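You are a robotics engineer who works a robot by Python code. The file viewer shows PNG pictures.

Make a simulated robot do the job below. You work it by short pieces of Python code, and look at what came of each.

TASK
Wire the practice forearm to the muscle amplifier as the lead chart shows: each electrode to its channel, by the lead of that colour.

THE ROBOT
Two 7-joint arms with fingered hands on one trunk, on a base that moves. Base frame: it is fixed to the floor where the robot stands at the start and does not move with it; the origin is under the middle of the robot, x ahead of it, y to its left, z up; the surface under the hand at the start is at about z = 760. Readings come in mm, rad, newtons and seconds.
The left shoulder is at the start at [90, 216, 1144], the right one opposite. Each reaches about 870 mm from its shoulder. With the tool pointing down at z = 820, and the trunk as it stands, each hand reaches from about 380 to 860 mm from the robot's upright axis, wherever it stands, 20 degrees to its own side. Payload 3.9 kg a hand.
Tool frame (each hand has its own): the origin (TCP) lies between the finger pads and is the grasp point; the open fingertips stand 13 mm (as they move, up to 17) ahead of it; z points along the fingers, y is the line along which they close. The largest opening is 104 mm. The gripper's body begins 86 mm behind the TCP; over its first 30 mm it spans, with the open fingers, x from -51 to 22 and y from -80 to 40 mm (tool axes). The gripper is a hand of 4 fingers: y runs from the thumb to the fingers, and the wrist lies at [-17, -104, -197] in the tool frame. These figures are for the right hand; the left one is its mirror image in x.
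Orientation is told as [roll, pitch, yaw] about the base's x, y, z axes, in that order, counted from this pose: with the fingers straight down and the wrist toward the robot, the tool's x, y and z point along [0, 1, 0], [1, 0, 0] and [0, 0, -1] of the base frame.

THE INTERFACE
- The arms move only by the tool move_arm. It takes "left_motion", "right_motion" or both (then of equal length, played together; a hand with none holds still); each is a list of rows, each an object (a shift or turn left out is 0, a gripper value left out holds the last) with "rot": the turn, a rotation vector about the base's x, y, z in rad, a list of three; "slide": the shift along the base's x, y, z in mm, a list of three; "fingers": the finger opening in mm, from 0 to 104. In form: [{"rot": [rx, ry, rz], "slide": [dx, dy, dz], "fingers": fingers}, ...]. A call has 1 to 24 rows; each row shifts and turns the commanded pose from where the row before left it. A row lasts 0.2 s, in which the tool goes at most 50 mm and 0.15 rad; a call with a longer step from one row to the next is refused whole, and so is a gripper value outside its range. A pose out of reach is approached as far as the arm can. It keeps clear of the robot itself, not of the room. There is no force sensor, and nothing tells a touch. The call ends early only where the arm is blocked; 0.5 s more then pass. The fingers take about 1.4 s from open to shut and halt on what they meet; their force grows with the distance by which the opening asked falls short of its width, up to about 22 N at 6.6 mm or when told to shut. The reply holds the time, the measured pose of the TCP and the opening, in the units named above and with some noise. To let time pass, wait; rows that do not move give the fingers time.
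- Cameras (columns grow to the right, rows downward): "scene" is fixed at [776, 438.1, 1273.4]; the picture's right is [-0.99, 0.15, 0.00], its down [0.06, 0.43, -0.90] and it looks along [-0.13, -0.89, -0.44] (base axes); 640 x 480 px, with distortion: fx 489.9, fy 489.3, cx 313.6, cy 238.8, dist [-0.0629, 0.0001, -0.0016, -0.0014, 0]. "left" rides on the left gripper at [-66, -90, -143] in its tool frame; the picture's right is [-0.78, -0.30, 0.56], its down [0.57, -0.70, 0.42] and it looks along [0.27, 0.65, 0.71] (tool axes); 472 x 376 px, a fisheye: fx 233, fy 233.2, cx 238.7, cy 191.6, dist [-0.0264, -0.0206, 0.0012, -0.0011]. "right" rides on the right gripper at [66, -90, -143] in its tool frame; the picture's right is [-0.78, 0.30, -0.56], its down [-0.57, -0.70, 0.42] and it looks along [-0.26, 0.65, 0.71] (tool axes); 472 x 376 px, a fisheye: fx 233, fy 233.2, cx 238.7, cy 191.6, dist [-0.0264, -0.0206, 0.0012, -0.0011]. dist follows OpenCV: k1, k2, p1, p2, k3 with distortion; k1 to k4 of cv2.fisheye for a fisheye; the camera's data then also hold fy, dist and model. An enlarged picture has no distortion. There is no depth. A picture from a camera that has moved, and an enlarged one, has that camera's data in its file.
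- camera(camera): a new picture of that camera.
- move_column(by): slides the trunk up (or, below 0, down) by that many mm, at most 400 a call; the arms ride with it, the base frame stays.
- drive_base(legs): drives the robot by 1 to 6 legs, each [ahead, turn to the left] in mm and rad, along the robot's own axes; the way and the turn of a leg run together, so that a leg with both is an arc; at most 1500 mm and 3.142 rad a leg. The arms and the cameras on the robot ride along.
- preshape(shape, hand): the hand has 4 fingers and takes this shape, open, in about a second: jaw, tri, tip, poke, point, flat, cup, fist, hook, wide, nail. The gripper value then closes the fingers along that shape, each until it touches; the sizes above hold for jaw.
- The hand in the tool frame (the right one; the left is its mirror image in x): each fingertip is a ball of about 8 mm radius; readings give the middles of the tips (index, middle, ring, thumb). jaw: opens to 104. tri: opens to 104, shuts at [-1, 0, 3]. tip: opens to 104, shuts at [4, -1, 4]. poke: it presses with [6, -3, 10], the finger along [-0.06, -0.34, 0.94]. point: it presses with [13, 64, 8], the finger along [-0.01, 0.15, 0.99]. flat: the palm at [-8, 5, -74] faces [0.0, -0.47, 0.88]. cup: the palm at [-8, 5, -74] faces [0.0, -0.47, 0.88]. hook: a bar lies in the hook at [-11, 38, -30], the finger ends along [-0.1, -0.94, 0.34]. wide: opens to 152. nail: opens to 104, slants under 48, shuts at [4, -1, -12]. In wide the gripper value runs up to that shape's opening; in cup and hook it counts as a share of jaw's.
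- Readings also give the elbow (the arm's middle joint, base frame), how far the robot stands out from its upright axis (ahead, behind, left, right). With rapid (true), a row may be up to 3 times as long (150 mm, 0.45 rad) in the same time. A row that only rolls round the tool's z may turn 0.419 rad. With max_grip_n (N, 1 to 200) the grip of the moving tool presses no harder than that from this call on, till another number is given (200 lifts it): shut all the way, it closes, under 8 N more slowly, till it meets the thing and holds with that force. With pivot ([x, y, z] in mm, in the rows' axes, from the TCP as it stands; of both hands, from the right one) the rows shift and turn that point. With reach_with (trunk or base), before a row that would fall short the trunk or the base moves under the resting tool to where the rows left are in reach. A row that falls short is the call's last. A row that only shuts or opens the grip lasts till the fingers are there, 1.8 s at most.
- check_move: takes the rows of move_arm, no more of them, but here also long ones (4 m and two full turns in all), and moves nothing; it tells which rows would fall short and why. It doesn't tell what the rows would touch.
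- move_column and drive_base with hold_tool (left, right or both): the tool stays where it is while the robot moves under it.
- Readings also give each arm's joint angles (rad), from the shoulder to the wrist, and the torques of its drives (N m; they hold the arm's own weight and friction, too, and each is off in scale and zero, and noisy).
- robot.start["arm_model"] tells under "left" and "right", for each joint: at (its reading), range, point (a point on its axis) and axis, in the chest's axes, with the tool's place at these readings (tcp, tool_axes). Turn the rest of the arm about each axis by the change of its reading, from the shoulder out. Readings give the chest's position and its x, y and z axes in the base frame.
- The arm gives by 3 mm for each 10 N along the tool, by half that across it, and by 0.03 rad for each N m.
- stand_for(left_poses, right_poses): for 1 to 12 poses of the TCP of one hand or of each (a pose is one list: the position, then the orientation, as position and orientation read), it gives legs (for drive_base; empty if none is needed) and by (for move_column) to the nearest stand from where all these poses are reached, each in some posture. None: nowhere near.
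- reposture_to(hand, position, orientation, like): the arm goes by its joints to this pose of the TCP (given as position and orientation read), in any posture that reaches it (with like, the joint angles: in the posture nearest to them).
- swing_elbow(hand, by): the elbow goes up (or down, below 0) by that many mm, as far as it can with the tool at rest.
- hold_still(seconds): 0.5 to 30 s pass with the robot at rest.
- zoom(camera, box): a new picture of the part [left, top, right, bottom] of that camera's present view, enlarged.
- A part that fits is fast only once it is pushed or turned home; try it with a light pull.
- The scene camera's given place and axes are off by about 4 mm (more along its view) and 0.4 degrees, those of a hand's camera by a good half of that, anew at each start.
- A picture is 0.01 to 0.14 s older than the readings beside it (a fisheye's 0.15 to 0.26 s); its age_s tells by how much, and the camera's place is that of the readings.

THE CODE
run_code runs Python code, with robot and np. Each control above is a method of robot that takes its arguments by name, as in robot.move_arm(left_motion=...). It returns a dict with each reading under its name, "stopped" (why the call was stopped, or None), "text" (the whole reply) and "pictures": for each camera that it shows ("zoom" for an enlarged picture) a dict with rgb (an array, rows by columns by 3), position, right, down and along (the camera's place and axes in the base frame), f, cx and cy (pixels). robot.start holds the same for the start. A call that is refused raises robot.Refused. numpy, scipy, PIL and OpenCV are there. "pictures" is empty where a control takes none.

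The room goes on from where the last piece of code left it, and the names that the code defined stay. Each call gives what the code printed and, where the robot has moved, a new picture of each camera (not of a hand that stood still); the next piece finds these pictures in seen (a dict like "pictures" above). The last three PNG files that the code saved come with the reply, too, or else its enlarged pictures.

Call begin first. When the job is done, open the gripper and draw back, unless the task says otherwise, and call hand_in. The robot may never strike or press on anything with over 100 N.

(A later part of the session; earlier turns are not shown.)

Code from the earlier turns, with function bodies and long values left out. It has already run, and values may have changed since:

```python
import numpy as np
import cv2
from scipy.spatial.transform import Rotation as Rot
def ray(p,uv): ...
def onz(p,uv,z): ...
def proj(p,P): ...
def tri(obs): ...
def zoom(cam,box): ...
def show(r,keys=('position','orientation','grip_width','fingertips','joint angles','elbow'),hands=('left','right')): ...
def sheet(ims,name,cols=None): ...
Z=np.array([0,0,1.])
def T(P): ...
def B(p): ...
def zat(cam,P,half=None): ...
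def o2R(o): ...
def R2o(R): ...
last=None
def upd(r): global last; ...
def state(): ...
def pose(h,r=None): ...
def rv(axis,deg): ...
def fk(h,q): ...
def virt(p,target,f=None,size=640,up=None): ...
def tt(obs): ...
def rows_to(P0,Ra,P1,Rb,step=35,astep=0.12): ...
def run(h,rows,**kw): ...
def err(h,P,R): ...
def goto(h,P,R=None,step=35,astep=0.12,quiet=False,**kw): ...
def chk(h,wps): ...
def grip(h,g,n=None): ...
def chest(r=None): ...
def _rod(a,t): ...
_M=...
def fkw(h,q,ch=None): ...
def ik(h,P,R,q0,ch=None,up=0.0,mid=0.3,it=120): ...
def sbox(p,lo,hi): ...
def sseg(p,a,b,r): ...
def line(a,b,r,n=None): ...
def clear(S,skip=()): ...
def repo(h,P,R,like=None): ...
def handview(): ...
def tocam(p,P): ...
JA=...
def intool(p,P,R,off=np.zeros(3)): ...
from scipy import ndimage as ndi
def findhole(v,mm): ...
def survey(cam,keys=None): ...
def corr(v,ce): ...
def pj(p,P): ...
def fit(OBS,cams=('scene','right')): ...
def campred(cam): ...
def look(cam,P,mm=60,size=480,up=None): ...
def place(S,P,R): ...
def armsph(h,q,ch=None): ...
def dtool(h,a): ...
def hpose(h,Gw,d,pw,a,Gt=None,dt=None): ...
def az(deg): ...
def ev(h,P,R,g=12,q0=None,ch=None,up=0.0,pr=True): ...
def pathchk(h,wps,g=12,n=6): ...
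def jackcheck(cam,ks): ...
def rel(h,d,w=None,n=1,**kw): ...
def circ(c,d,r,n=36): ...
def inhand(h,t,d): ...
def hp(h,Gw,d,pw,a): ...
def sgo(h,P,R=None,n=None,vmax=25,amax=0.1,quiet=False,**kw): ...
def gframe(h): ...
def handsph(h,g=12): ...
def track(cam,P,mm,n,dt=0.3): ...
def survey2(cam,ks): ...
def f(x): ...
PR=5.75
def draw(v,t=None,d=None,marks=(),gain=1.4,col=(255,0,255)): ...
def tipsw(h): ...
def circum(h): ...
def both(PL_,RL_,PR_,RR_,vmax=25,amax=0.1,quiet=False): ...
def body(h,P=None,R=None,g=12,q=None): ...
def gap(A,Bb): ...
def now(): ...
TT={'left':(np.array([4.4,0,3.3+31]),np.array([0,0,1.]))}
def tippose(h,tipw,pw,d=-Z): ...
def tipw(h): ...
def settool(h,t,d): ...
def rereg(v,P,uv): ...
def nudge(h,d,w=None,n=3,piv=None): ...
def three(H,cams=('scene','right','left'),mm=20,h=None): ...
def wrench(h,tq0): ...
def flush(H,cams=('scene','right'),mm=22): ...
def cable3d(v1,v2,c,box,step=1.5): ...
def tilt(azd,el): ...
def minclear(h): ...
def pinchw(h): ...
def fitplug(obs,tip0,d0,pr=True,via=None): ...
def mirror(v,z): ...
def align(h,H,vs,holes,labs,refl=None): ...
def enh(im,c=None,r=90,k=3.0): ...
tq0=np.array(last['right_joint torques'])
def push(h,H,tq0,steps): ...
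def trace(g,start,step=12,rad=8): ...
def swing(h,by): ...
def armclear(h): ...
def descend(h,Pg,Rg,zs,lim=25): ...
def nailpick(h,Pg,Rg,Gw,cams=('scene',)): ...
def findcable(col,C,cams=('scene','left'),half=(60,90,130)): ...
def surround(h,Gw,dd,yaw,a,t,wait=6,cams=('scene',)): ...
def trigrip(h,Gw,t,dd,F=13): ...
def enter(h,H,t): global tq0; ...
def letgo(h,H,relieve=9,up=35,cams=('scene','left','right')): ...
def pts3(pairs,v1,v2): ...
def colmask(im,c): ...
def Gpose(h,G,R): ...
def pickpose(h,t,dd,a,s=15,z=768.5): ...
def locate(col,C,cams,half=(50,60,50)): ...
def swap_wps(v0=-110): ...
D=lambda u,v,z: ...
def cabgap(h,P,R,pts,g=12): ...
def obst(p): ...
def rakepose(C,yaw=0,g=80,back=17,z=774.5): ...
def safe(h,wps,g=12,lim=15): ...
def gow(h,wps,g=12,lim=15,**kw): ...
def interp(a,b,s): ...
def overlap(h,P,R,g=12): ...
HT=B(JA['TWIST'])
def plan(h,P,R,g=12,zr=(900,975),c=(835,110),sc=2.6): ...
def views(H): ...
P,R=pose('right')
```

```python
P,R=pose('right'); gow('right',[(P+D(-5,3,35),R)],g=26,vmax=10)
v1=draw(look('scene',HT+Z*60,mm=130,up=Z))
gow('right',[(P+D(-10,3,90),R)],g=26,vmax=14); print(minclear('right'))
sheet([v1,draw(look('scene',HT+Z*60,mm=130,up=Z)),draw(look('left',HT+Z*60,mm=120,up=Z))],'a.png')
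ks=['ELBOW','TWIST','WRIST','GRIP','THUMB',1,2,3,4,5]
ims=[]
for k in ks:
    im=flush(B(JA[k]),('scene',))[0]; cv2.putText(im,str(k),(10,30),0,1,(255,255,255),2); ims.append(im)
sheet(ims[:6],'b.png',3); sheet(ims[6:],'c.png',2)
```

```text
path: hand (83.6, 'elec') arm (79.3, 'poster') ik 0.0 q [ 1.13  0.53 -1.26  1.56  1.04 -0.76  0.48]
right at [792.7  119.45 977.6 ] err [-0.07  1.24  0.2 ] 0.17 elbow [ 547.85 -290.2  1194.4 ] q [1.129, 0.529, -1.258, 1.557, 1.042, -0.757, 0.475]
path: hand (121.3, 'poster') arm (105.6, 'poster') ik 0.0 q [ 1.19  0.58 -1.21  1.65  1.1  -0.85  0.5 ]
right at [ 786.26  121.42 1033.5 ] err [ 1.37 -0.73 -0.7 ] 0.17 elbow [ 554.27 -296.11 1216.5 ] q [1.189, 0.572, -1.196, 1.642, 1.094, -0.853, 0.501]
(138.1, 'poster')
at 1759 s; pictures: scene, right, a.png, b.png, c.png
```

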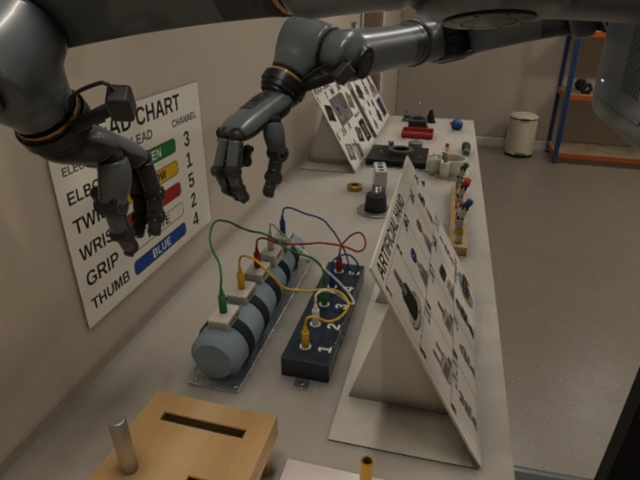

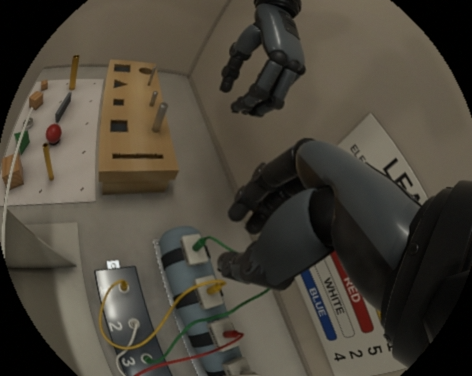

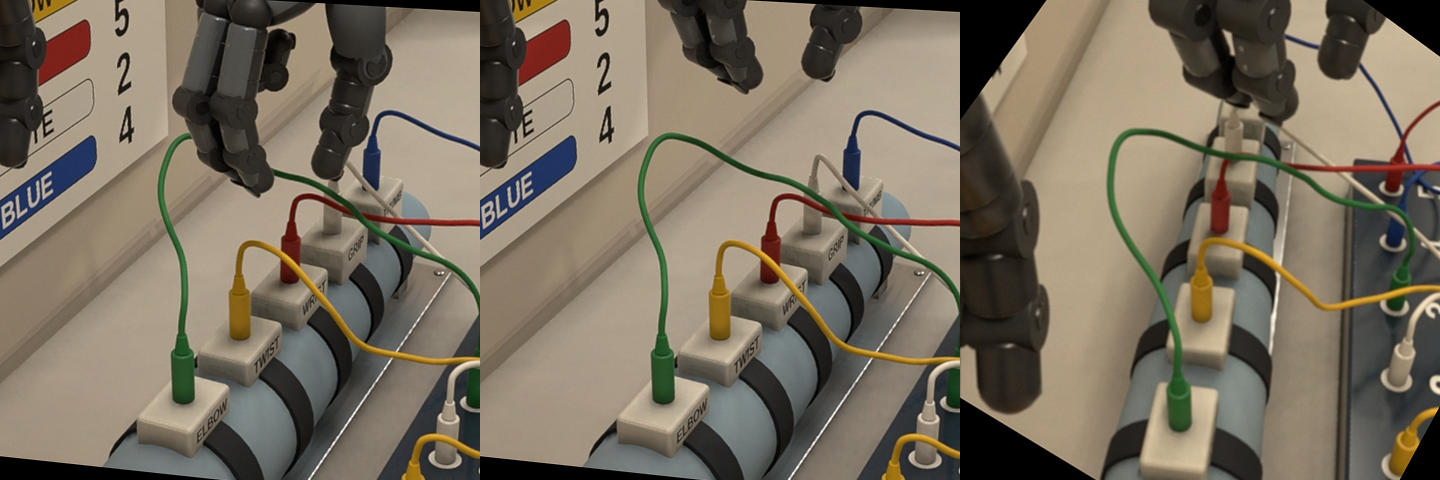

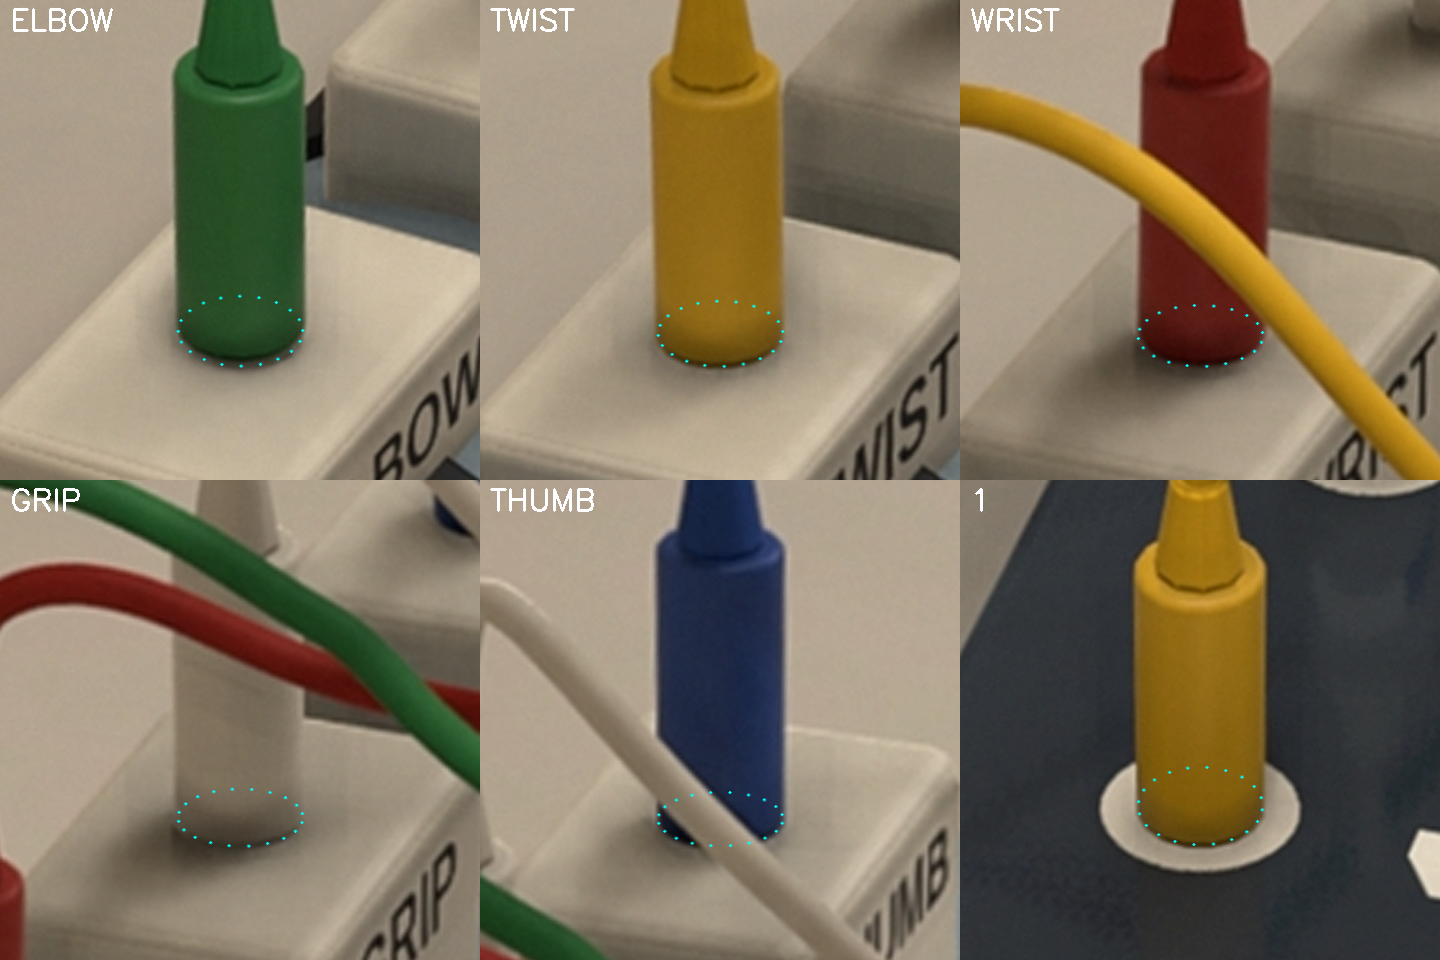

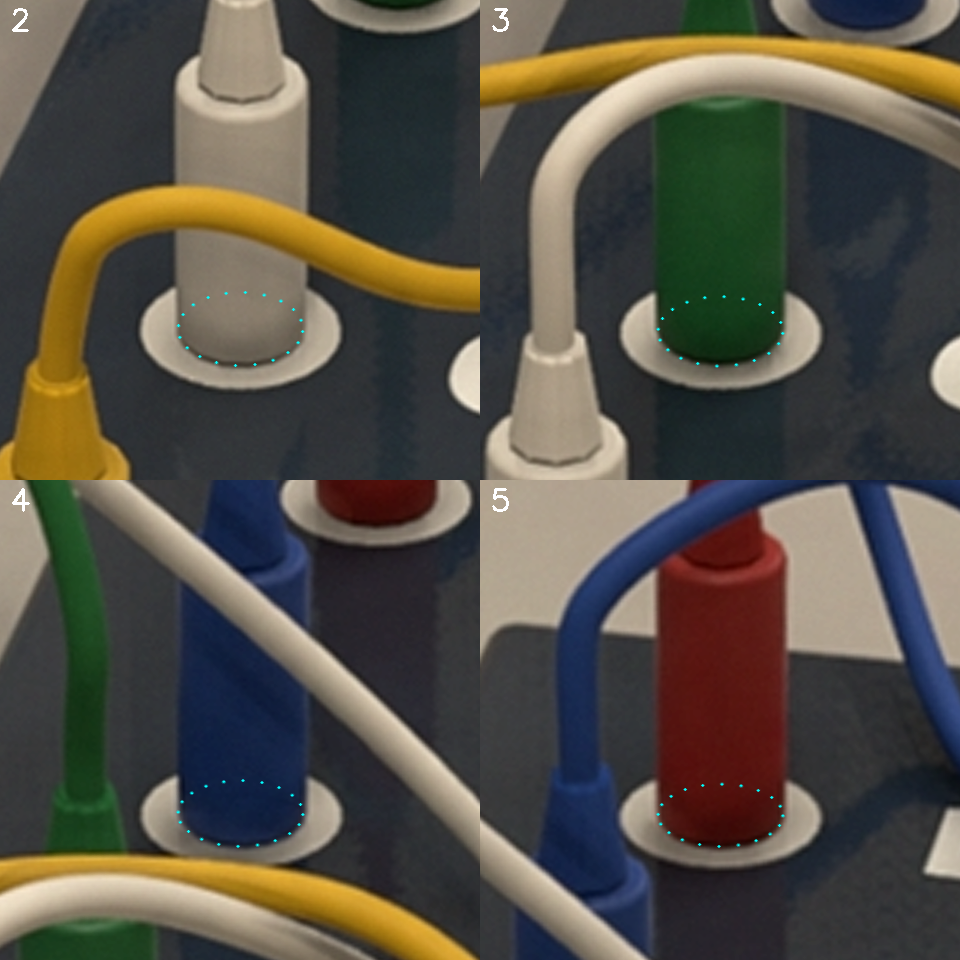

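```python
P,R=pose('right'); gow('right',[(B([775,0,1045]),R)],g=26,vmax=20)
C=B([760,70,870])
Vs=[look(c,C,mm=170,size=720,up=Z) for c in ('scene','left','right')]
sheet([draw(v) for v in Vs[:2]],'a.png'); sheet([draw(Vs[2])],'b.png')
```

```text
path: hand (148.8, 'poster') arm (138.7, 'poster') ik 0.0 q [ 1.07  0.94 -1.11  1.91  1.25 -0.83  0.35]
right at [ 775.83   -1.51 1044.3 ] err [-0.83  1.51  0.7 ] 0.06 elbow [ 509.49 -392.65 1238.2 ] q [1.093, 0.946, -1.127, 1.909, 1.262, -0.819, 0.358]
at 1761 s; pictures: scene, right, a.png, b.png
```

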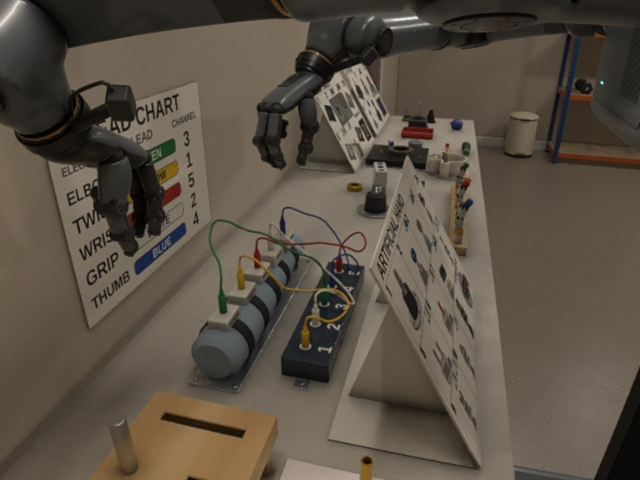

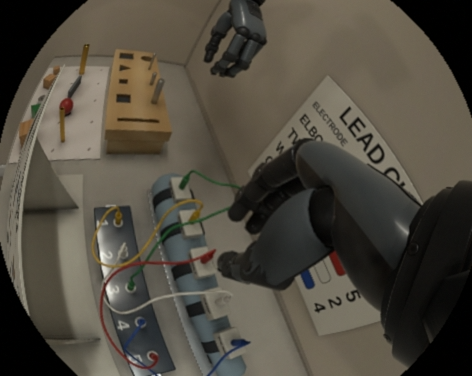

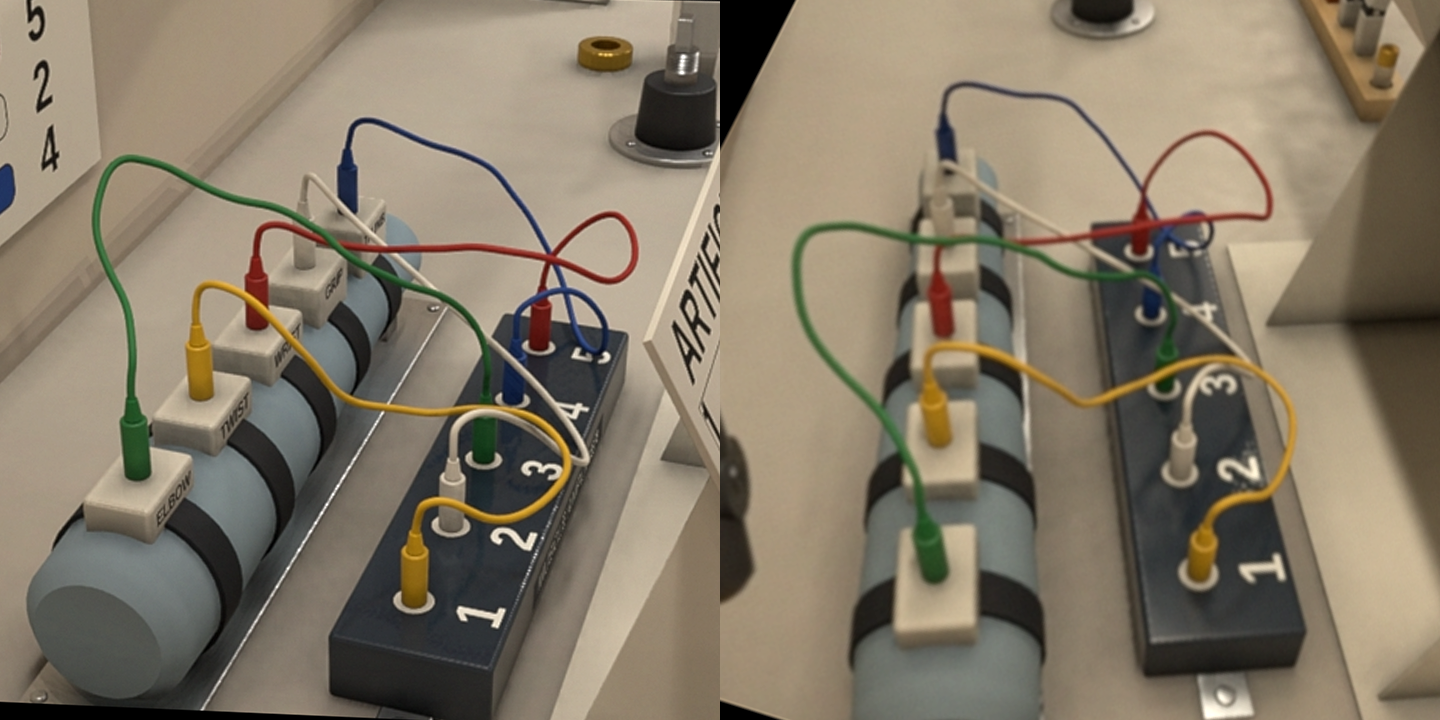

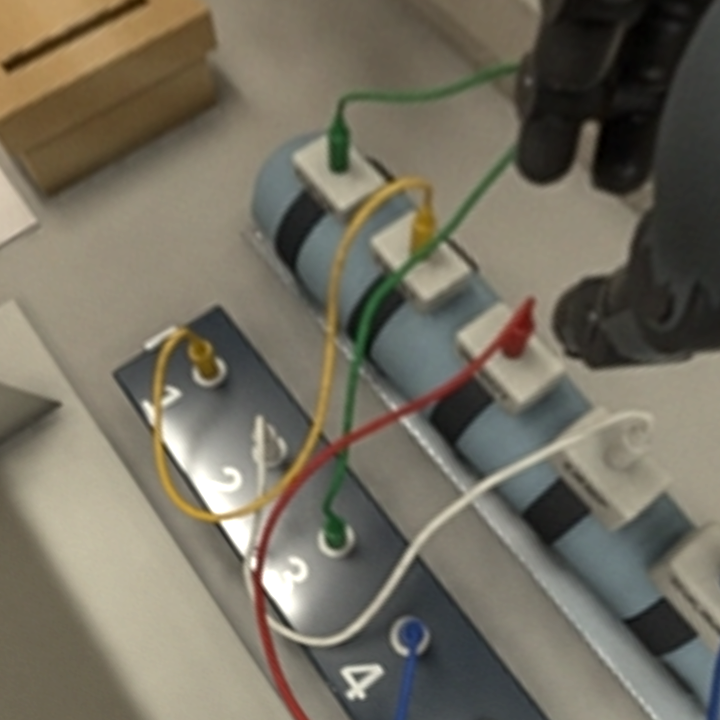

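```python
res={}
ims=[]
for k in [1,2,3,4,5,'ELBOW','TWIST','WRIST']:
    H=B(JA[k]); acc=[]
    for i in range(3):
        v=look('scene',H,mm=12,up=Z); acc.append(v['rgb'].astype(float))
    im=np.mean(acc,0); prof=im[:,230:250].mean((1,2)); g=np.gradient(ndi.gaussian_filter1d(prof,2.0))
    e=H-v['position']; cs=np.hypot(e[0],e[1])/np.linalg.norm(e); sn=-e[2]/np.linalg.norm(e)
    ypred=pj(v,H-PR*np.r_[e[:2]/np.linalg.norm(e[:2]),0])[1]
    a=int(ypred)-25; y1=a+np.argmax(g[a:a+35]); 
    s=''
    if isinstance(k,int):
        y2=y1+12+np.argmin(g[y1+12:y1+80]); s='ring edge %d -> ring width seen %.2f mm'%(y2,(y2-y1)/20/sn)
    print(k,'pred %.1f'%ypred,'edge',y1,'proud %.2f'%((ypred-y1)/20/cs),s,'sn %.2f'%sn)
    ims.append(cv2.resize(np.clip(im*1.4,0,255).astype(np.uint8),(360,360)))
sheet(ims,'a.png',4)
```

```text
1 pred 312.2 edge 318 proud -0.37 ring edge 360 -> ring width seen 3.37 mm sn 0.62
2 pred 308.1 edge 314 proud -0.37 ring edge 353 -> ring width seen 3.31 mm sn 0.59
3 pred 304.3 edge 304 proud 0.02 ring edge 347 -> ring width seen 3.87 mm sn 0.56
4 pred 300.8 edge 306 proud -0.30 ring edge 366 -> ring width seen 5.70 mm sn 0.53
5 pred 297.7 edge 303 proud -0.31 ring edge 337 -> ring width seen 3.41 mm sn 0.50
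ELBOW pred 304.9 edge 313 proud -0.49  sn 0.56
TWIST pred 300.6 edge 306 proud -0.32  sn 0.52
WRIST pred 296.6 edge 298 proud -0.08  sn 0.49
at 1761 s; pictures: a.png
```

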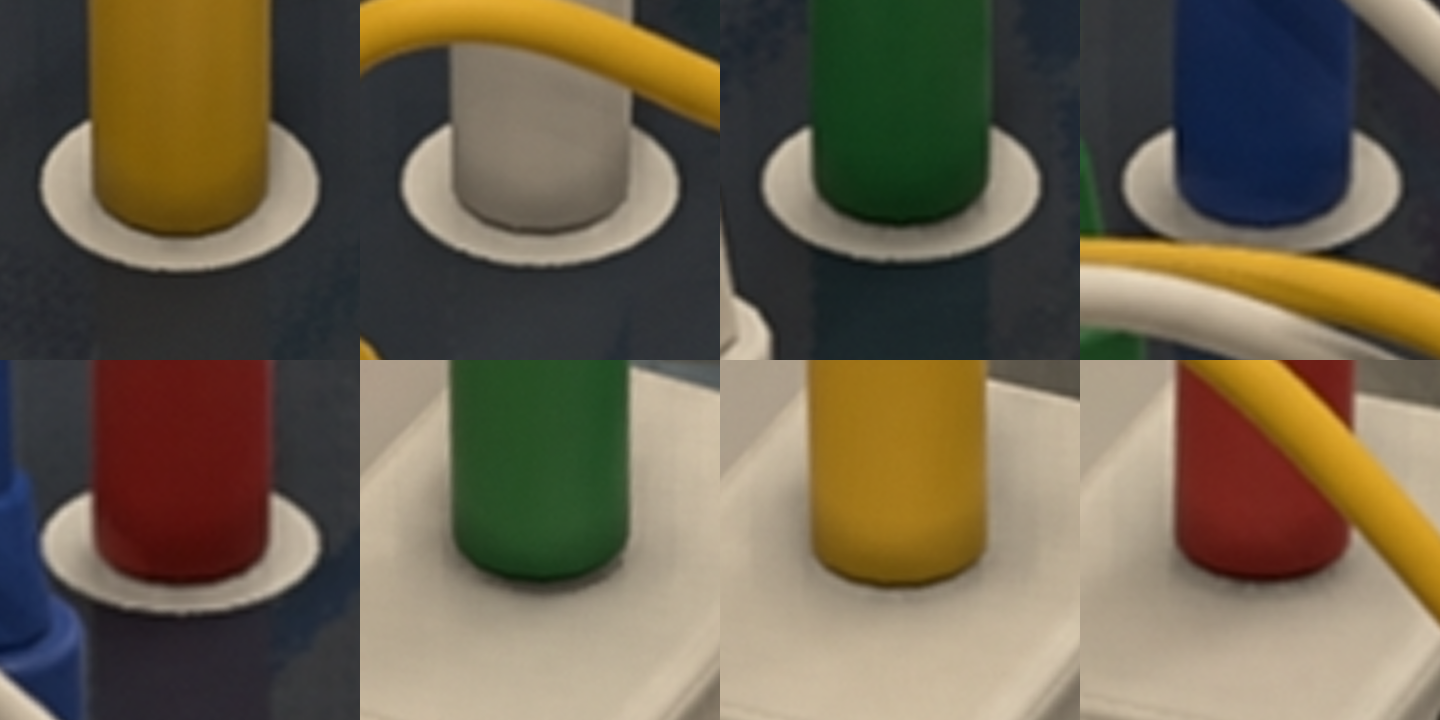

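```python
HE=B(JA['ELBOW'])
g=cable3d(Vs[0],Vs[2],'green',[(800,890),(100,200),(885,970)],2)
for v0 in range(176,110,-10):
    m=g[(g[:,1]<=v0)&(g[:,1]>v0-10)]
    if len(m): print(v0,np.round(m.mean(0)),len(m))
print(TT['left'],gframe('left'))
TT['left']=(np.array([3,-1.5,34.5]),np.array([0.10,-0.09,0.99]))
ims=[]
for yaw in (-60,-40,-20,0,20,40):
    P,R=tippose('left',HE-Z*12.3,az(yaw))
    print(yaw,overlap('left',P,R,28)[-10:],overlap('left',P,R,12)[-10:]); ev('left',P,R,28,up=0.3)
    ims.append(cv2.resize(plan('left',P,R,28,zr=(880,950),c=(830,165)),(360,360)))
sheet(ims,'a.png',3)
```

```text
176 [826. 173. 895.] 141
166 [831. 162. 918.] 45
156 [837. 152. 922.] 49
146 [844. 142. 925.] 57
136 [855. 132. 931.] 57
126 [859. 122. 943.] 80
116 [847. 112. 958.] 101
(array([ 4.12, -3.06, 35.  ]), array([ 0.1 , -0.09,  0.99])) (array([1.2, 1.5, 3.8]), array([0., 1., 0.]), array([0., 0., 1.]), array([-1.,  0.,  0.]))
-60 [58, 48, 38, 24, 8, -6, -1, 9, 18, 19] [59, 50, 40, 27, 11, -3, -4, 5, 12, 12]
q [ 1.41  0.89 -1.9   1.21  2.81 -0.55 -1.24] e 0.0 hand [(18.9, 'elec'), (31.0, 'arm'), (87.7, 'wood')] arm [(144.0, 'poster'), (165.3, 'wood')]
-40 [58, 46, 37, 22, 6, -3, 1, 10, 19, 19] [59, 49, 40, 25, 9, -2, -2, 6, 13, 12]
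q [ 1.51  0.96 -2.06  1.52  2.42 -0.11 -0.53] e 0.0 hand [(19.6, 'elec'), (32.9, 'arm'), (79.0, 'poster')] arm [(103.1, 'poster'), (162.4, 'wood')]
-20 [62, 50, 41, 27, 13, 7, 7, 13, 19, 19] [63, 51, 43, 29, 14, 6, 4, 9, 13, 12]
q [ 1.81  0.67 -2.52  1.6   2.81  0.27 -0.25] e 7.3 hand [(21.2, 'elec'), (34.8, 'arm'), (75.5, 'poster')] arm [(79.2, 'poster'), (175.6, 'gusset')]
0 [69, 57, 48, 35, 23, 17, 14, 17, 19, 19] [69, 57, 49, 36, 22, 15, 11, 12, 13, 12]
q [ 2.05  0.31 -2.52  1.77  2.81  0.54  0.1 ] e 360.7 hand [(21.9, 'elec'), (34.9, 'arm'), (58.0, 'poster')] arm [(43.1, 'poster'), (180.3, 'gusset')]
20 [77, 65, 57, 45, 33, 26, 21, 20, 20, 18] [77, 65, 57, 44, 32, 24, 18, 16, 14, 12]
q [ 2.36 -0.35 -2.52  2.02  2.81  0.53  1.28] e 561.7 hand [(19.5, 'elec'), (32.9, 'arm'), (53.1, 'poster')] arm [(60.5, 'poster'), (106.2, 'gusset')]
40 [81, 73, 66, 55, 42, 34, 28, 24, 20, 18] [81, 73, 65, 53, 40, 31, 24, 20, 14, 12]
q [ 2.44 -0.35 -2.52  1.86  2.81  0.12  1.85] e 491.6 hand [(16.9, 'elec'), (31.1, 'arm'), (62.5, 'poster')] arm [(32.0, 'poster'), (96.1, 'gusset')]
at 1761 s; pictures: a.png
```

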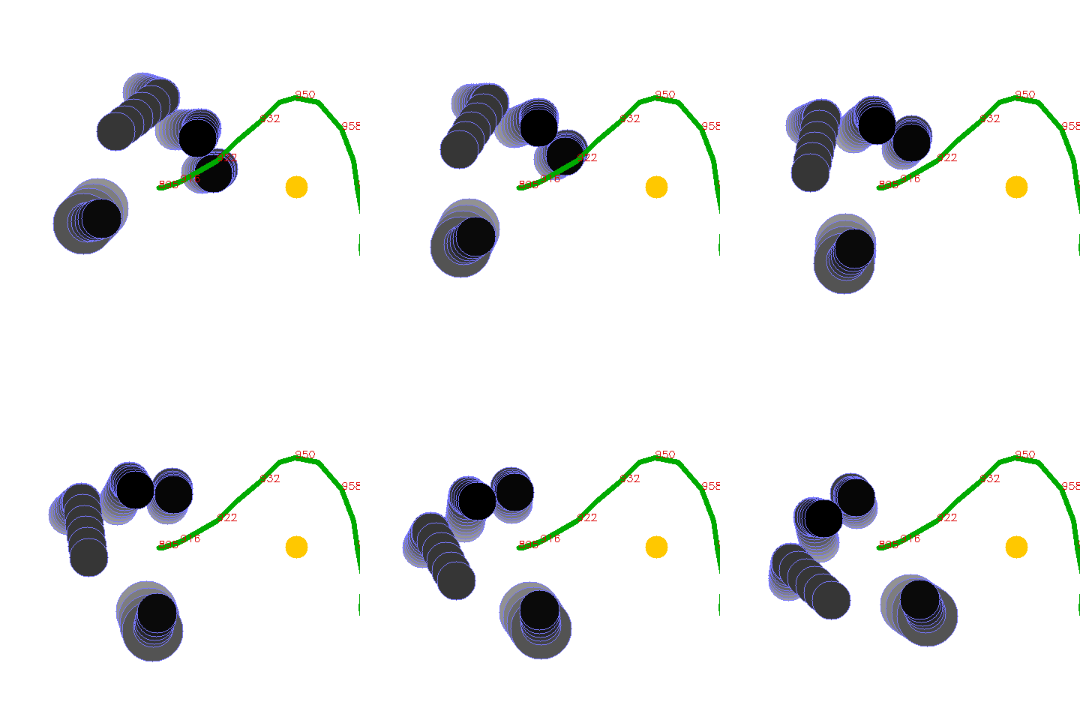

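```python
print(T(last['chest position']), last['left_joint angles'], _M['left']['rng'].T)
for yaw in (-25,-15,-5):
    for up in (0,0.05,-0.05):
        P,R=tippose('left',HE-Z*12.3,az(yaw)); print(yaw,up,end=' '); ev('left',P,R,28,up=up)
for yaw in (-25,-15,-5):
    P,R=tippose('left',HE-Z*12.3,az(yaw))
    print(safe('left',[(P+Z*150+D(0,30,0),R),(P+Z*60,R),(P,R)],28))
```

```text
[ 197.05    0.9  1279.4 ] [1.398, 1.0, -1.429, 0.888, 2.395, -1.36, -1.323] [[-1.15 -0.4  -2.57  0.03 -2.86 -2.01 -3.  ]
 [ 2.97  2.57  2.57  2.51  2.86  2.01  3.  ]]
-25 0 q [ 1.78  0.72 -2.5   1.61  2.6   0.24 -0.17] e 0.0 hand [(20.9, 'elec'), (34.5, 'arm'), (74.9, 'poster')] arm [(74.4, 'poster'), (164.9, 'wood')]
-25 0.05 q [ 1.79  0.7  -2.52  1.61  2.57  0.26 -0.13] e 0.1 hand [(20.9, 'elec'), (34.5, 'arm'), (74.9, 'poster')] arm [(71.6, 'poster'), (163.2, 'wood')]
-25 -0.05 q [ 1.78  0.73 -2.47  1.6   2.63  0.23 -0.22] e 0.0 hand [(20.9, 'elec'), (34.5, 'arm'), (74.9, 'poster')] arm [(77.8, 'poster'), (166.8, 'wood')]
-15 0 q [ 1.87  0.57 -2.52  1.63  2.81  0.35 -0.14] e 105.1 hand [(21.4, 'elec'), (35.1, 'arm'), (70.9, 'poster')] arm [(77.6, 'poster'), (182.1, 'gusset')]
-15 0.05 q [ 1.87  0.57 -2.52  1.63  2.81  0.35 -0.14] e 105.1 hand [(21.4, 'elec'), (35.1, 'arm'), (70.9, 'poster')] arm [(77.6, 'poster'), (182.1, 'gusset')]
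-15 -0.05 q [ 1.87  0.57 -2.52  1.63  2.81  0.35 -0.14] e 105.1 hand [(21.4, 'elec'), (35.1, 'arm'), (70.9, 'poster')] arm [(77.6, 'poster'), (182.1, 'gusset')]
-5 0 q [ 2.    0.39 -2.52  1.72  2.81  0.48  0.02] e 285.5 hand [(21.8, 'elec'), (35.3, 'arm'), (61.4, 'poster')] arm [(56.6, 'poster'), (191.2, 'gusset')]
-5 0.05 q [ 2.    0.39 -2.52  1.72  2.81  0.48  0.02] e 285.6 hand [(21.8, 'elec'), (35.3, 'arm'), (61.4, 'poster')] arm [(56.6, 'poster'), (191.2, 'gusset')]
-5 -0.05 q [ 2.    0.39 -2.52  1.72  2.81  0.48  0.02] e 285.5 hand [(21.8, 'elec'), (35.3, 'arm'), (61.4, 'poster')] arm [(56.6, 'poster'), (191.2, 'gusset')]
path: hand (20.9, 'elec') arm (13.2, 'poster') ik 0.0 q [ 1.    1.09 -1.57  1.65  0.68 -0.33  0.99]
False
path: hand (21.4, 'elec') arm (0.7, 'poster') ik 0.0 q [ 0.97  1.08 -1.55  1.68  0.44 -0.45  1.33]
False
path: hand (21.8, 'elec') arm (-5.5, 'poster') ik 0.0 q [ 0.97  1.06 -1.56  1.7   0.33 -0.6   1.56]
False
at 1761 s; pictures: scene
```

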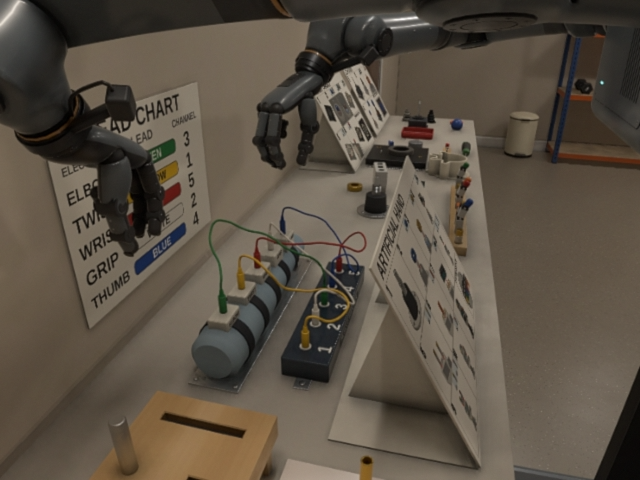

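```python
c0,C0=chest()
for yaw in (-35,-25):
  for dz in (0,80,140):
    for pitch in (0,10):
        P,R=tippose('left',HE-Z*12.3,az(yaw))
        if pitch:
            G=HE+Z*20; Rp=Rot.from_rotvec(np.cross(Z,az(yaw))*np.radians(pitch)).as_matrix(); P=G+Rp@(P-G); R=Rp@R
        ch=(c0+Z*dz,C0); out=[]
        for q0 in ([1.0,1.09,-1.57,1.65,0.68,-0.33,0.99],[1.3,1.0,-1.8,1.5,1.6,-0.3,0.1],[0.7,1.0,-1.2,1.5,0.9,-0.6,0.8]):
            q,e=ik('left',P,R,q0,ch=ch,mid=0.02)
            out.append((np.round(q,1).tolist(),round(e),clear(armsph('left',q,ch))[0][0]))
        print(yaw,dz,pitch,out)
```

```text
-35 0 0 [([1.2, 1.1, -1.8, 1.6, 1.0, -0.1, 0.7], 0, 35.2), ([1.2, 1.1, -1.8, 1.6, 1.1, -0.2, 0.6], 0, 37.1), ([0.9, 1.1, -1.3, 1.6, 1.2, -0.4, 0.3], 0, 35.2)]
-35 0 10 [([1.4, 1.0, -1.9, 1.6, 1.6, -0.3, 0.3], 0, 83.4), ([1.3, 1.0, -1.8, 1.6, 1.5, -0.4, 0.3], 0, 81.3), ([0.9, 1.0, -1.3, 1.5, 1.3, -0.7, 0.2], 0, 64.0)]
-35 80 0 [([1.1, 0.9, -1.8, 1.4, 0.8, -0.0, 0.8], 0, 34.1), ([1.0, 0.9, -1.6, 1.4, 1.2, -0.2, 0.3], 0, 45.6), ([0.9, 0.9, -1.4, 1.4, 1.2, -0.3, 0.2], 0, 46.8)]
-35 80 10 [([1.3, 0.8, -2.0, 1.3, 1.7, -0.2, 0.2], 0, 93.1), ([1.2, 0.8, -1.8, 1.3, 1.5, -0.3, 0.2], 0, 88.3), ([0.9, 0.8, -1.3, 1.3, 1.3, -0.5, 0.1], 0, 78.2)]
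-35 140 0 [([1.0, 0.7, -1.8, 1.1, 0.8, 0.1, 0.8], 0, 34.2), ([1.1, 0.7, -1.9, 1.2, 1.4, 0.0, 0.3], 0, 52.7), ([0.9, 0.8, -1.6, 1.2, 1.6, -0.1, -0.0], 0, 67.2)]
-35 140 10 [([1.3, 0.5, -2.5, 1.1, 1.2, 0.2, 1.0], 0, 70.0), ([1.1, 0.7, -1.8, 1.1, 1.8, -0.3, -0.1], 0, 103.3), ([0.9, 0.7, -1.4, 1.1, 1.4, -0.4, -0.1], 0, 92.6)]
-25 0 0 [([1.0, 1.1, -1.6, 1.7, 0.7, -0.3, 1.0], 0, 13.0), ([1.0, 1.1, -1.5, 1.7, 0.7, -0.3, 1.0], 0, 12.8), ([0.8, 1.0, -1.2, 1.7, 0.8, -0.5, 0.7], 0, 9.8)]
-25 0 10 [([1.3, 1.0, -1.8, 1.6, 1.1, -0.4, 0.8], 0, 58.4), ([1.3, 1.0, -1.8, 1.6, 1.1, -0.4, 0.8], 0, 58.3), ([0.9, 1.0, -1.2, 1.6, 1.1, -0.7, 0.5], 0, 46.4)]
-25 80 0 [([0.9, 0.9, -1.5, 1.4, 0.5, -0.2, 1.0], 0, 15.1), ([0.8, 0.9, -1.4, 1.4, 0.6, -0.3, 0.9], 0, 15.2), ([0.7, 0.9, -1.3, 1.4, 0.7, -0.4, 0.7], 0, 16.1)]
-25 80 10 [([1.1, 0.9, -1.8, 1.4, 1.1, -0.3, 0.8], 0, 59.7), ([1.1, 0.9, -1.8, 1.4, 1.0, -0.3, 0.8], 0, 59.6), ([0.8, 0.8, -1.3, 1.4, 1.0, -0.5, 0.5], 0, 57.9)]
-25 140 0 [([0.8, 0.8, -1.5, 1.2, 0.5, -0.1, 1.0], 0, 16.4), ([0.7, 0.7, -1.4, 1.2, 0.6, -0.2, 0.8], 0, 19.6), ([0.7, 0.7, -1.3, 1.2, 0.7, -0.2, 0.6], 0, 23.1)]
-25 140 10 [([1.1, 0.7, -1.8, 1.2, 1.1, -0.2, 0.7], 0, 62.6), ([1.0, 0.7, -1.8, 1.2, 1.1, -0.2, 0.7], 0, 63.2), ([0.8, 0.7, -1.4, 1.2, 1.1, -0.4, 0.4], 0, 66.8)]
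at 1761 s; pictures: none, as the robot has not moved
```

```python
yaw=-25
P,R=tippose('left',HE-Z*12.3,az(yaw)); G=HE+Z*20; Rp=Rot.from_rotvec(np.cross(Z,az(yaw))*np.radians(10)).as_matrix(); PE=G+Rp@(P-G); RE=Rp@R
xi=RE@gframe('left')[3]; xi[2]=0; xi/=np.linalg.norm(xi); print(T(xi),T(PE))
Pr,Rr_=pose('right'); gow('right',[(B([790,-40,1050]),Rr_)],g=26,vmax=20)
print(overlap('left',PE,RE,28)[-10:],overlap('left',PE,RE,12)[-10:])
print(gow('left',[(PE-xi*40+Z*150,RE)],g=28,vmax=18,amax=0.08)); print(minclear('left'))
pathchk('left',[(PE-xi*40+Z*12,RE),(PE,RE)],28)
```

```text
[-0.41 -0.91  0.  ] [824.95 176.5  880.63]
path: hand (151.9, 'poster') arm (158.9, 'poster') ik 0.0 q [ 1.08  1.02 -1.09  1.88  1.39 -0.81  0.22]
right at [ 790.24  -38.22 1050.5 ] err [-0.24 -1.78 -0.5 ] 0.0 elbow [ 501.39 -409.   1244.2 ] q [1.077, 1.016, -1.086, 1.885, 1.382, -0.82, 0.227]
[53, 41, 32, 20, 9, 8, 12, 19, 21, 20] [53, 42, 34, 22, 9, 6, 8, 15, 15, 14]
path: hand (114.0, 'wall') arm (137.7, 'wall') ik 0.0 q [ 1.59  1.24 -1.8   1.74  1.64 -0.59  0.42]
left at [ 840.78  213.73 1031.8 ] err [ 0.77 -0.83 -1.17] 0.35 elbow [ 487.8   401.37 1399.4 ] q [1.824, 1.168, -2.107, 1.728, 1.806, -0.443, 0.379]
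True
(125.1, 'wall')
path: hand (17.5, 'elec') arm (58.4, 'poster') ik 0.0 q [ 1.25  1.02 -1.77  1.61  1.14 -0.41  0.76]
at 1767 s; pictures: scene, right, left
```

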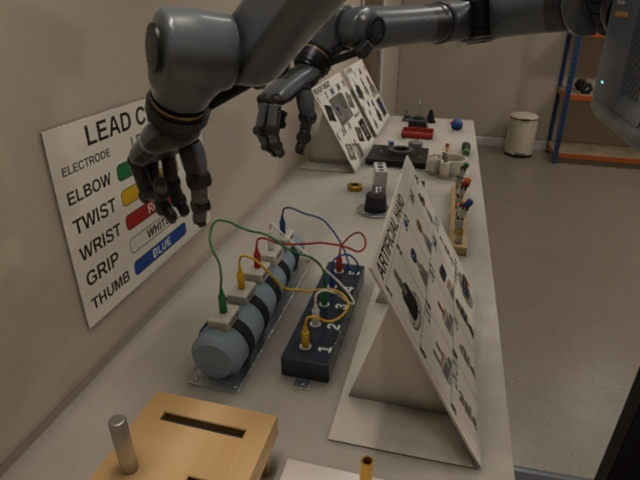

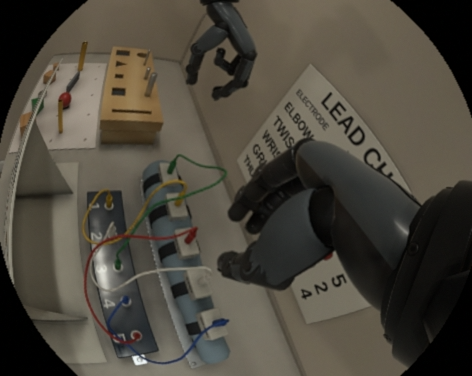

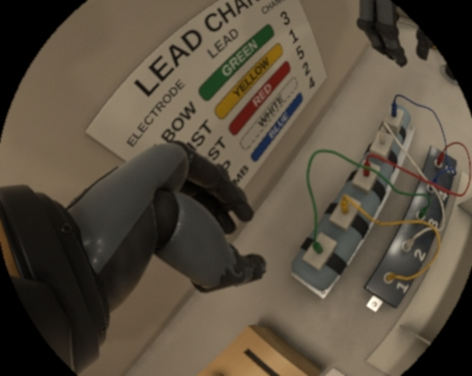

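```python
swing('left',-60)
gow('left',[(PE-xi*40+Z*70,RE)],g=28,vmax=14); print(minclear('left'),armclear('left'))
gow('left',[(PE-xi*40+Z*12,RE)],g=28,vmax=10); print(minclear('left'),armclear('left'))
pathchk('left',[(PE,RE)],28)
sheet([draw(look('scene',HE+Z*50,mm=110,up=Z)),draw(look('left',HE+Z*30,mm=90,up=Z)),draw(look('right',HE+Z*50,mm=100,up=Z))],'a.png')
```

```text
left elbow [ 477.14  432.51 1341.4 ] [1.478, 1.251, -1.656, 1.742, 1.569, -0.654, 0.426] (124.8, 'wall')
path: hand (88.6, 'elec') arm (124.5, 'poster') ik 0.0 q [ 1.29  1.16 -1.62  1.66  1.41 -0.56  0.47]
left at [841.43 211.5  951.1 ] err [ 0.12  1.39 -0.47] 0.49 elbow [ 491.4  424.7 1301.9] q [1.34, 1.152, -1.691, 1.656, 1.435, -0.517, 0.489]
(88.0, 'elec') (124.8, 'poster')
path: hand (36.9, 'elec') arm (81.5, 'poster') ik 0.0 q [ 1.18  1.06 -1.62  1.55  1.33 -0.48  0.48]
left at [842.01 212.41 891.6 ] err [-0.46  0.48  1.03] 0.18 elbow [ 498.3  415.5 1272.6] q [1.244, 1.058, -1.705, 1.546, 1.379, -0.442, 0.482]
(32.9, 'elec') (84.7, 'poster')
path: hand (17.5, 'elec') arm (56.3, 'poster') ik 0.0 q [ 1.14  1.03 -1.61  1.61  1.12 -0.5   0.68]
at 1773 s; pictures: scene, left, a.png
```

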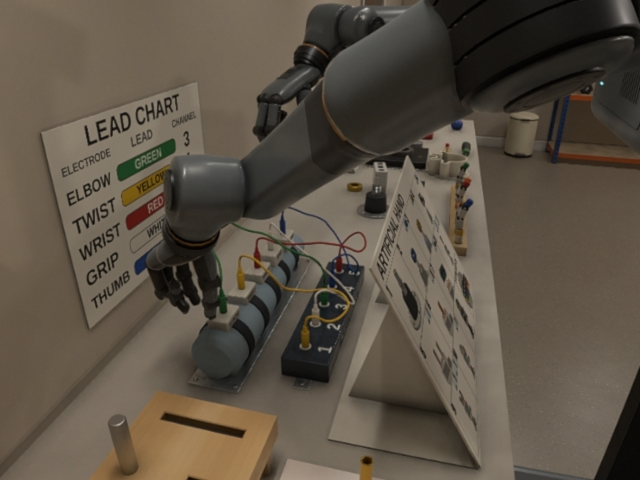

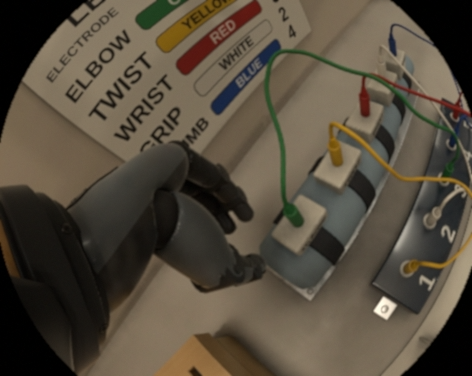

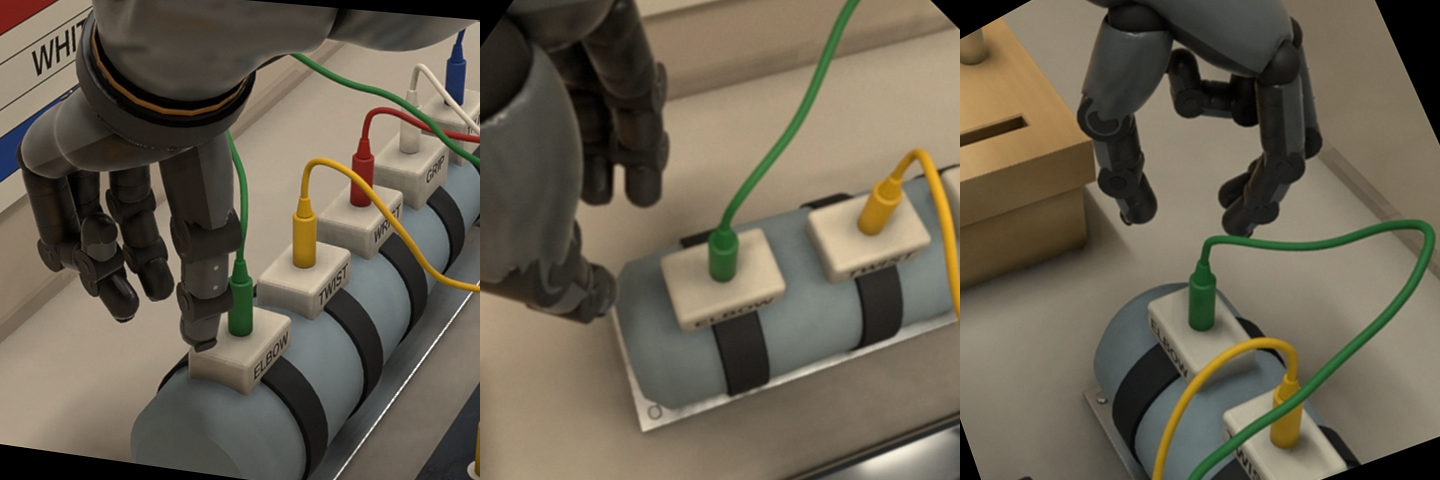

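```python
gow('left',[(PE,RE)],g=28,lim=10,vmax=8); upd(robot.hold_still(seconds=2)); print(minclear('left'),armclear('left'))
print(T(np.array(tipsw('left')))if False else [T(p-HE) for p in tipsw('left')], last['left_fingertips'])
sheet([draw(look(c,HE+Z*20,mm=45,up=Z),HE-Z*11.6,-Z,tipsw('left')) for c in ('scene','left','right')],'a.png')
```

```text
path: hand (17.5, 'elec') arm (56.3, 'poster') ik 0.0 q [ 1.14  1.03 -1.61  1.61  1.12 -0.5   0.68]
left at [824.34 177.86 882.  ] err [ 0.61 -1.36 -1.37] 0.18 elbow [ 505.41  411.75 1260.7 ] q [1.225, 1.035, -1.721, 1.616, 1.157, -0.442, 0.716]
(16.8, 'elec') (60.8, 'poster')
[array([ 14.49, -15.  ,  19.96]), array([23.32,  1.94, 16.8 ]), array([11.6 , 35.94, 74.7 ]), array([-22.34,  11.47,  23.34])] [[-8.8, 21.8, 3.1], [10.5, 22.9, 4.2], [30.5, -7.0, -53.7], [-0.4, -22.9, 2.7]]
at 1777 s; pictures: scene, left, a.png
```

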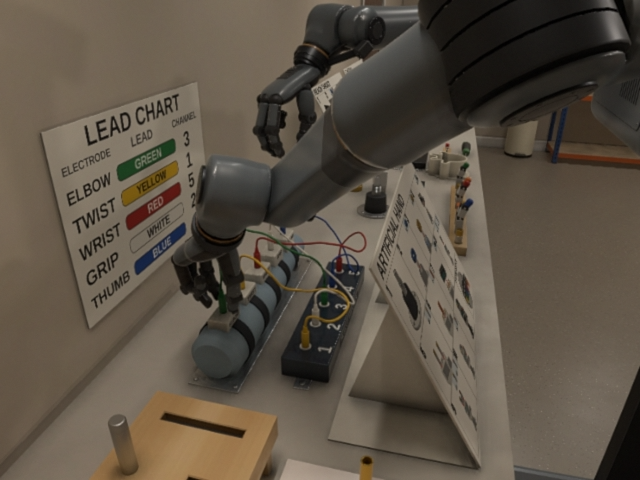

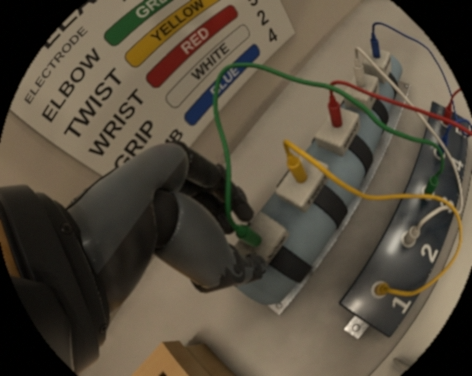

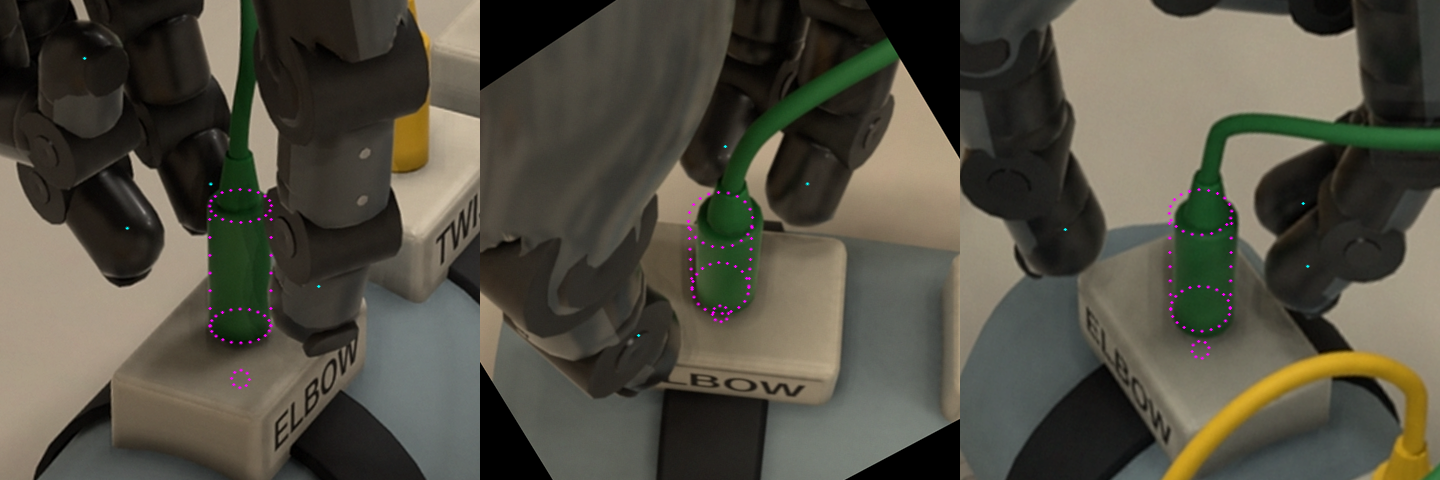

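```python
nudge('left',xi*0.8+az(yaw)*0.7+Z*1.0,n=2)
tq0=np.array(last['left_joint torques'])
grip('left',0,6); upd(robot.hold_still(seconds=1)); print(last['left_fingertips'],wrench('left',tq0))
grip('left',0,13); upd(robot.hold_still(seconds=2)); print(last['left_fingertips'],circum('left'),wrench('left',tq0))
settool('left',HE-Z*11.6,-Z)
sheet([draw(look(c,HE+Z*20,mm=35,up=Z),HE-Z*11.6,-Z,tipsw('left')) for c in ('scene','left','right')],'a.png')
```

```text
moved [ 0.03 -2.06  0.7 ] asked [ 0.3  -1.02  1.  ]
left grip 6.8 [[-8.4, 12.9, 4.0], [11.0, 7.0, 3.0], [29.9, -7.3, -58.7], [0.1, -10.5, 2.5]]
[[-8.4, 12.9, 4.0], [11.0, 7.0, 3.0], [30.2, -6.4, -62.4], [0.1, -10.5, 2.5]] [ 0.89 -0.78 -0.81]
left grip 5.5 [[-8.4, 12.9, 4.0], [10.4, 3.8, 3.0], [30.0, -5.2, -63.3], [0.0, -8.4, 1.6]]
[[-8.4, 12.9, 4.0], [11.1, 5.9, 3.6], [30.2, -5.6, -63.8], [-0.4, -7.8, 2.2]] (array([-0.58,  4.03]), np.float64(11.828124878542969), array([131.,   9., -89.])) [ 0.56 -0.65 -0.93]
in hand: tip [ 3.47  4.65 34.36] dir [0.1  0.09 0.99]
at 1783 s; pictures: scene, left, a.png
```

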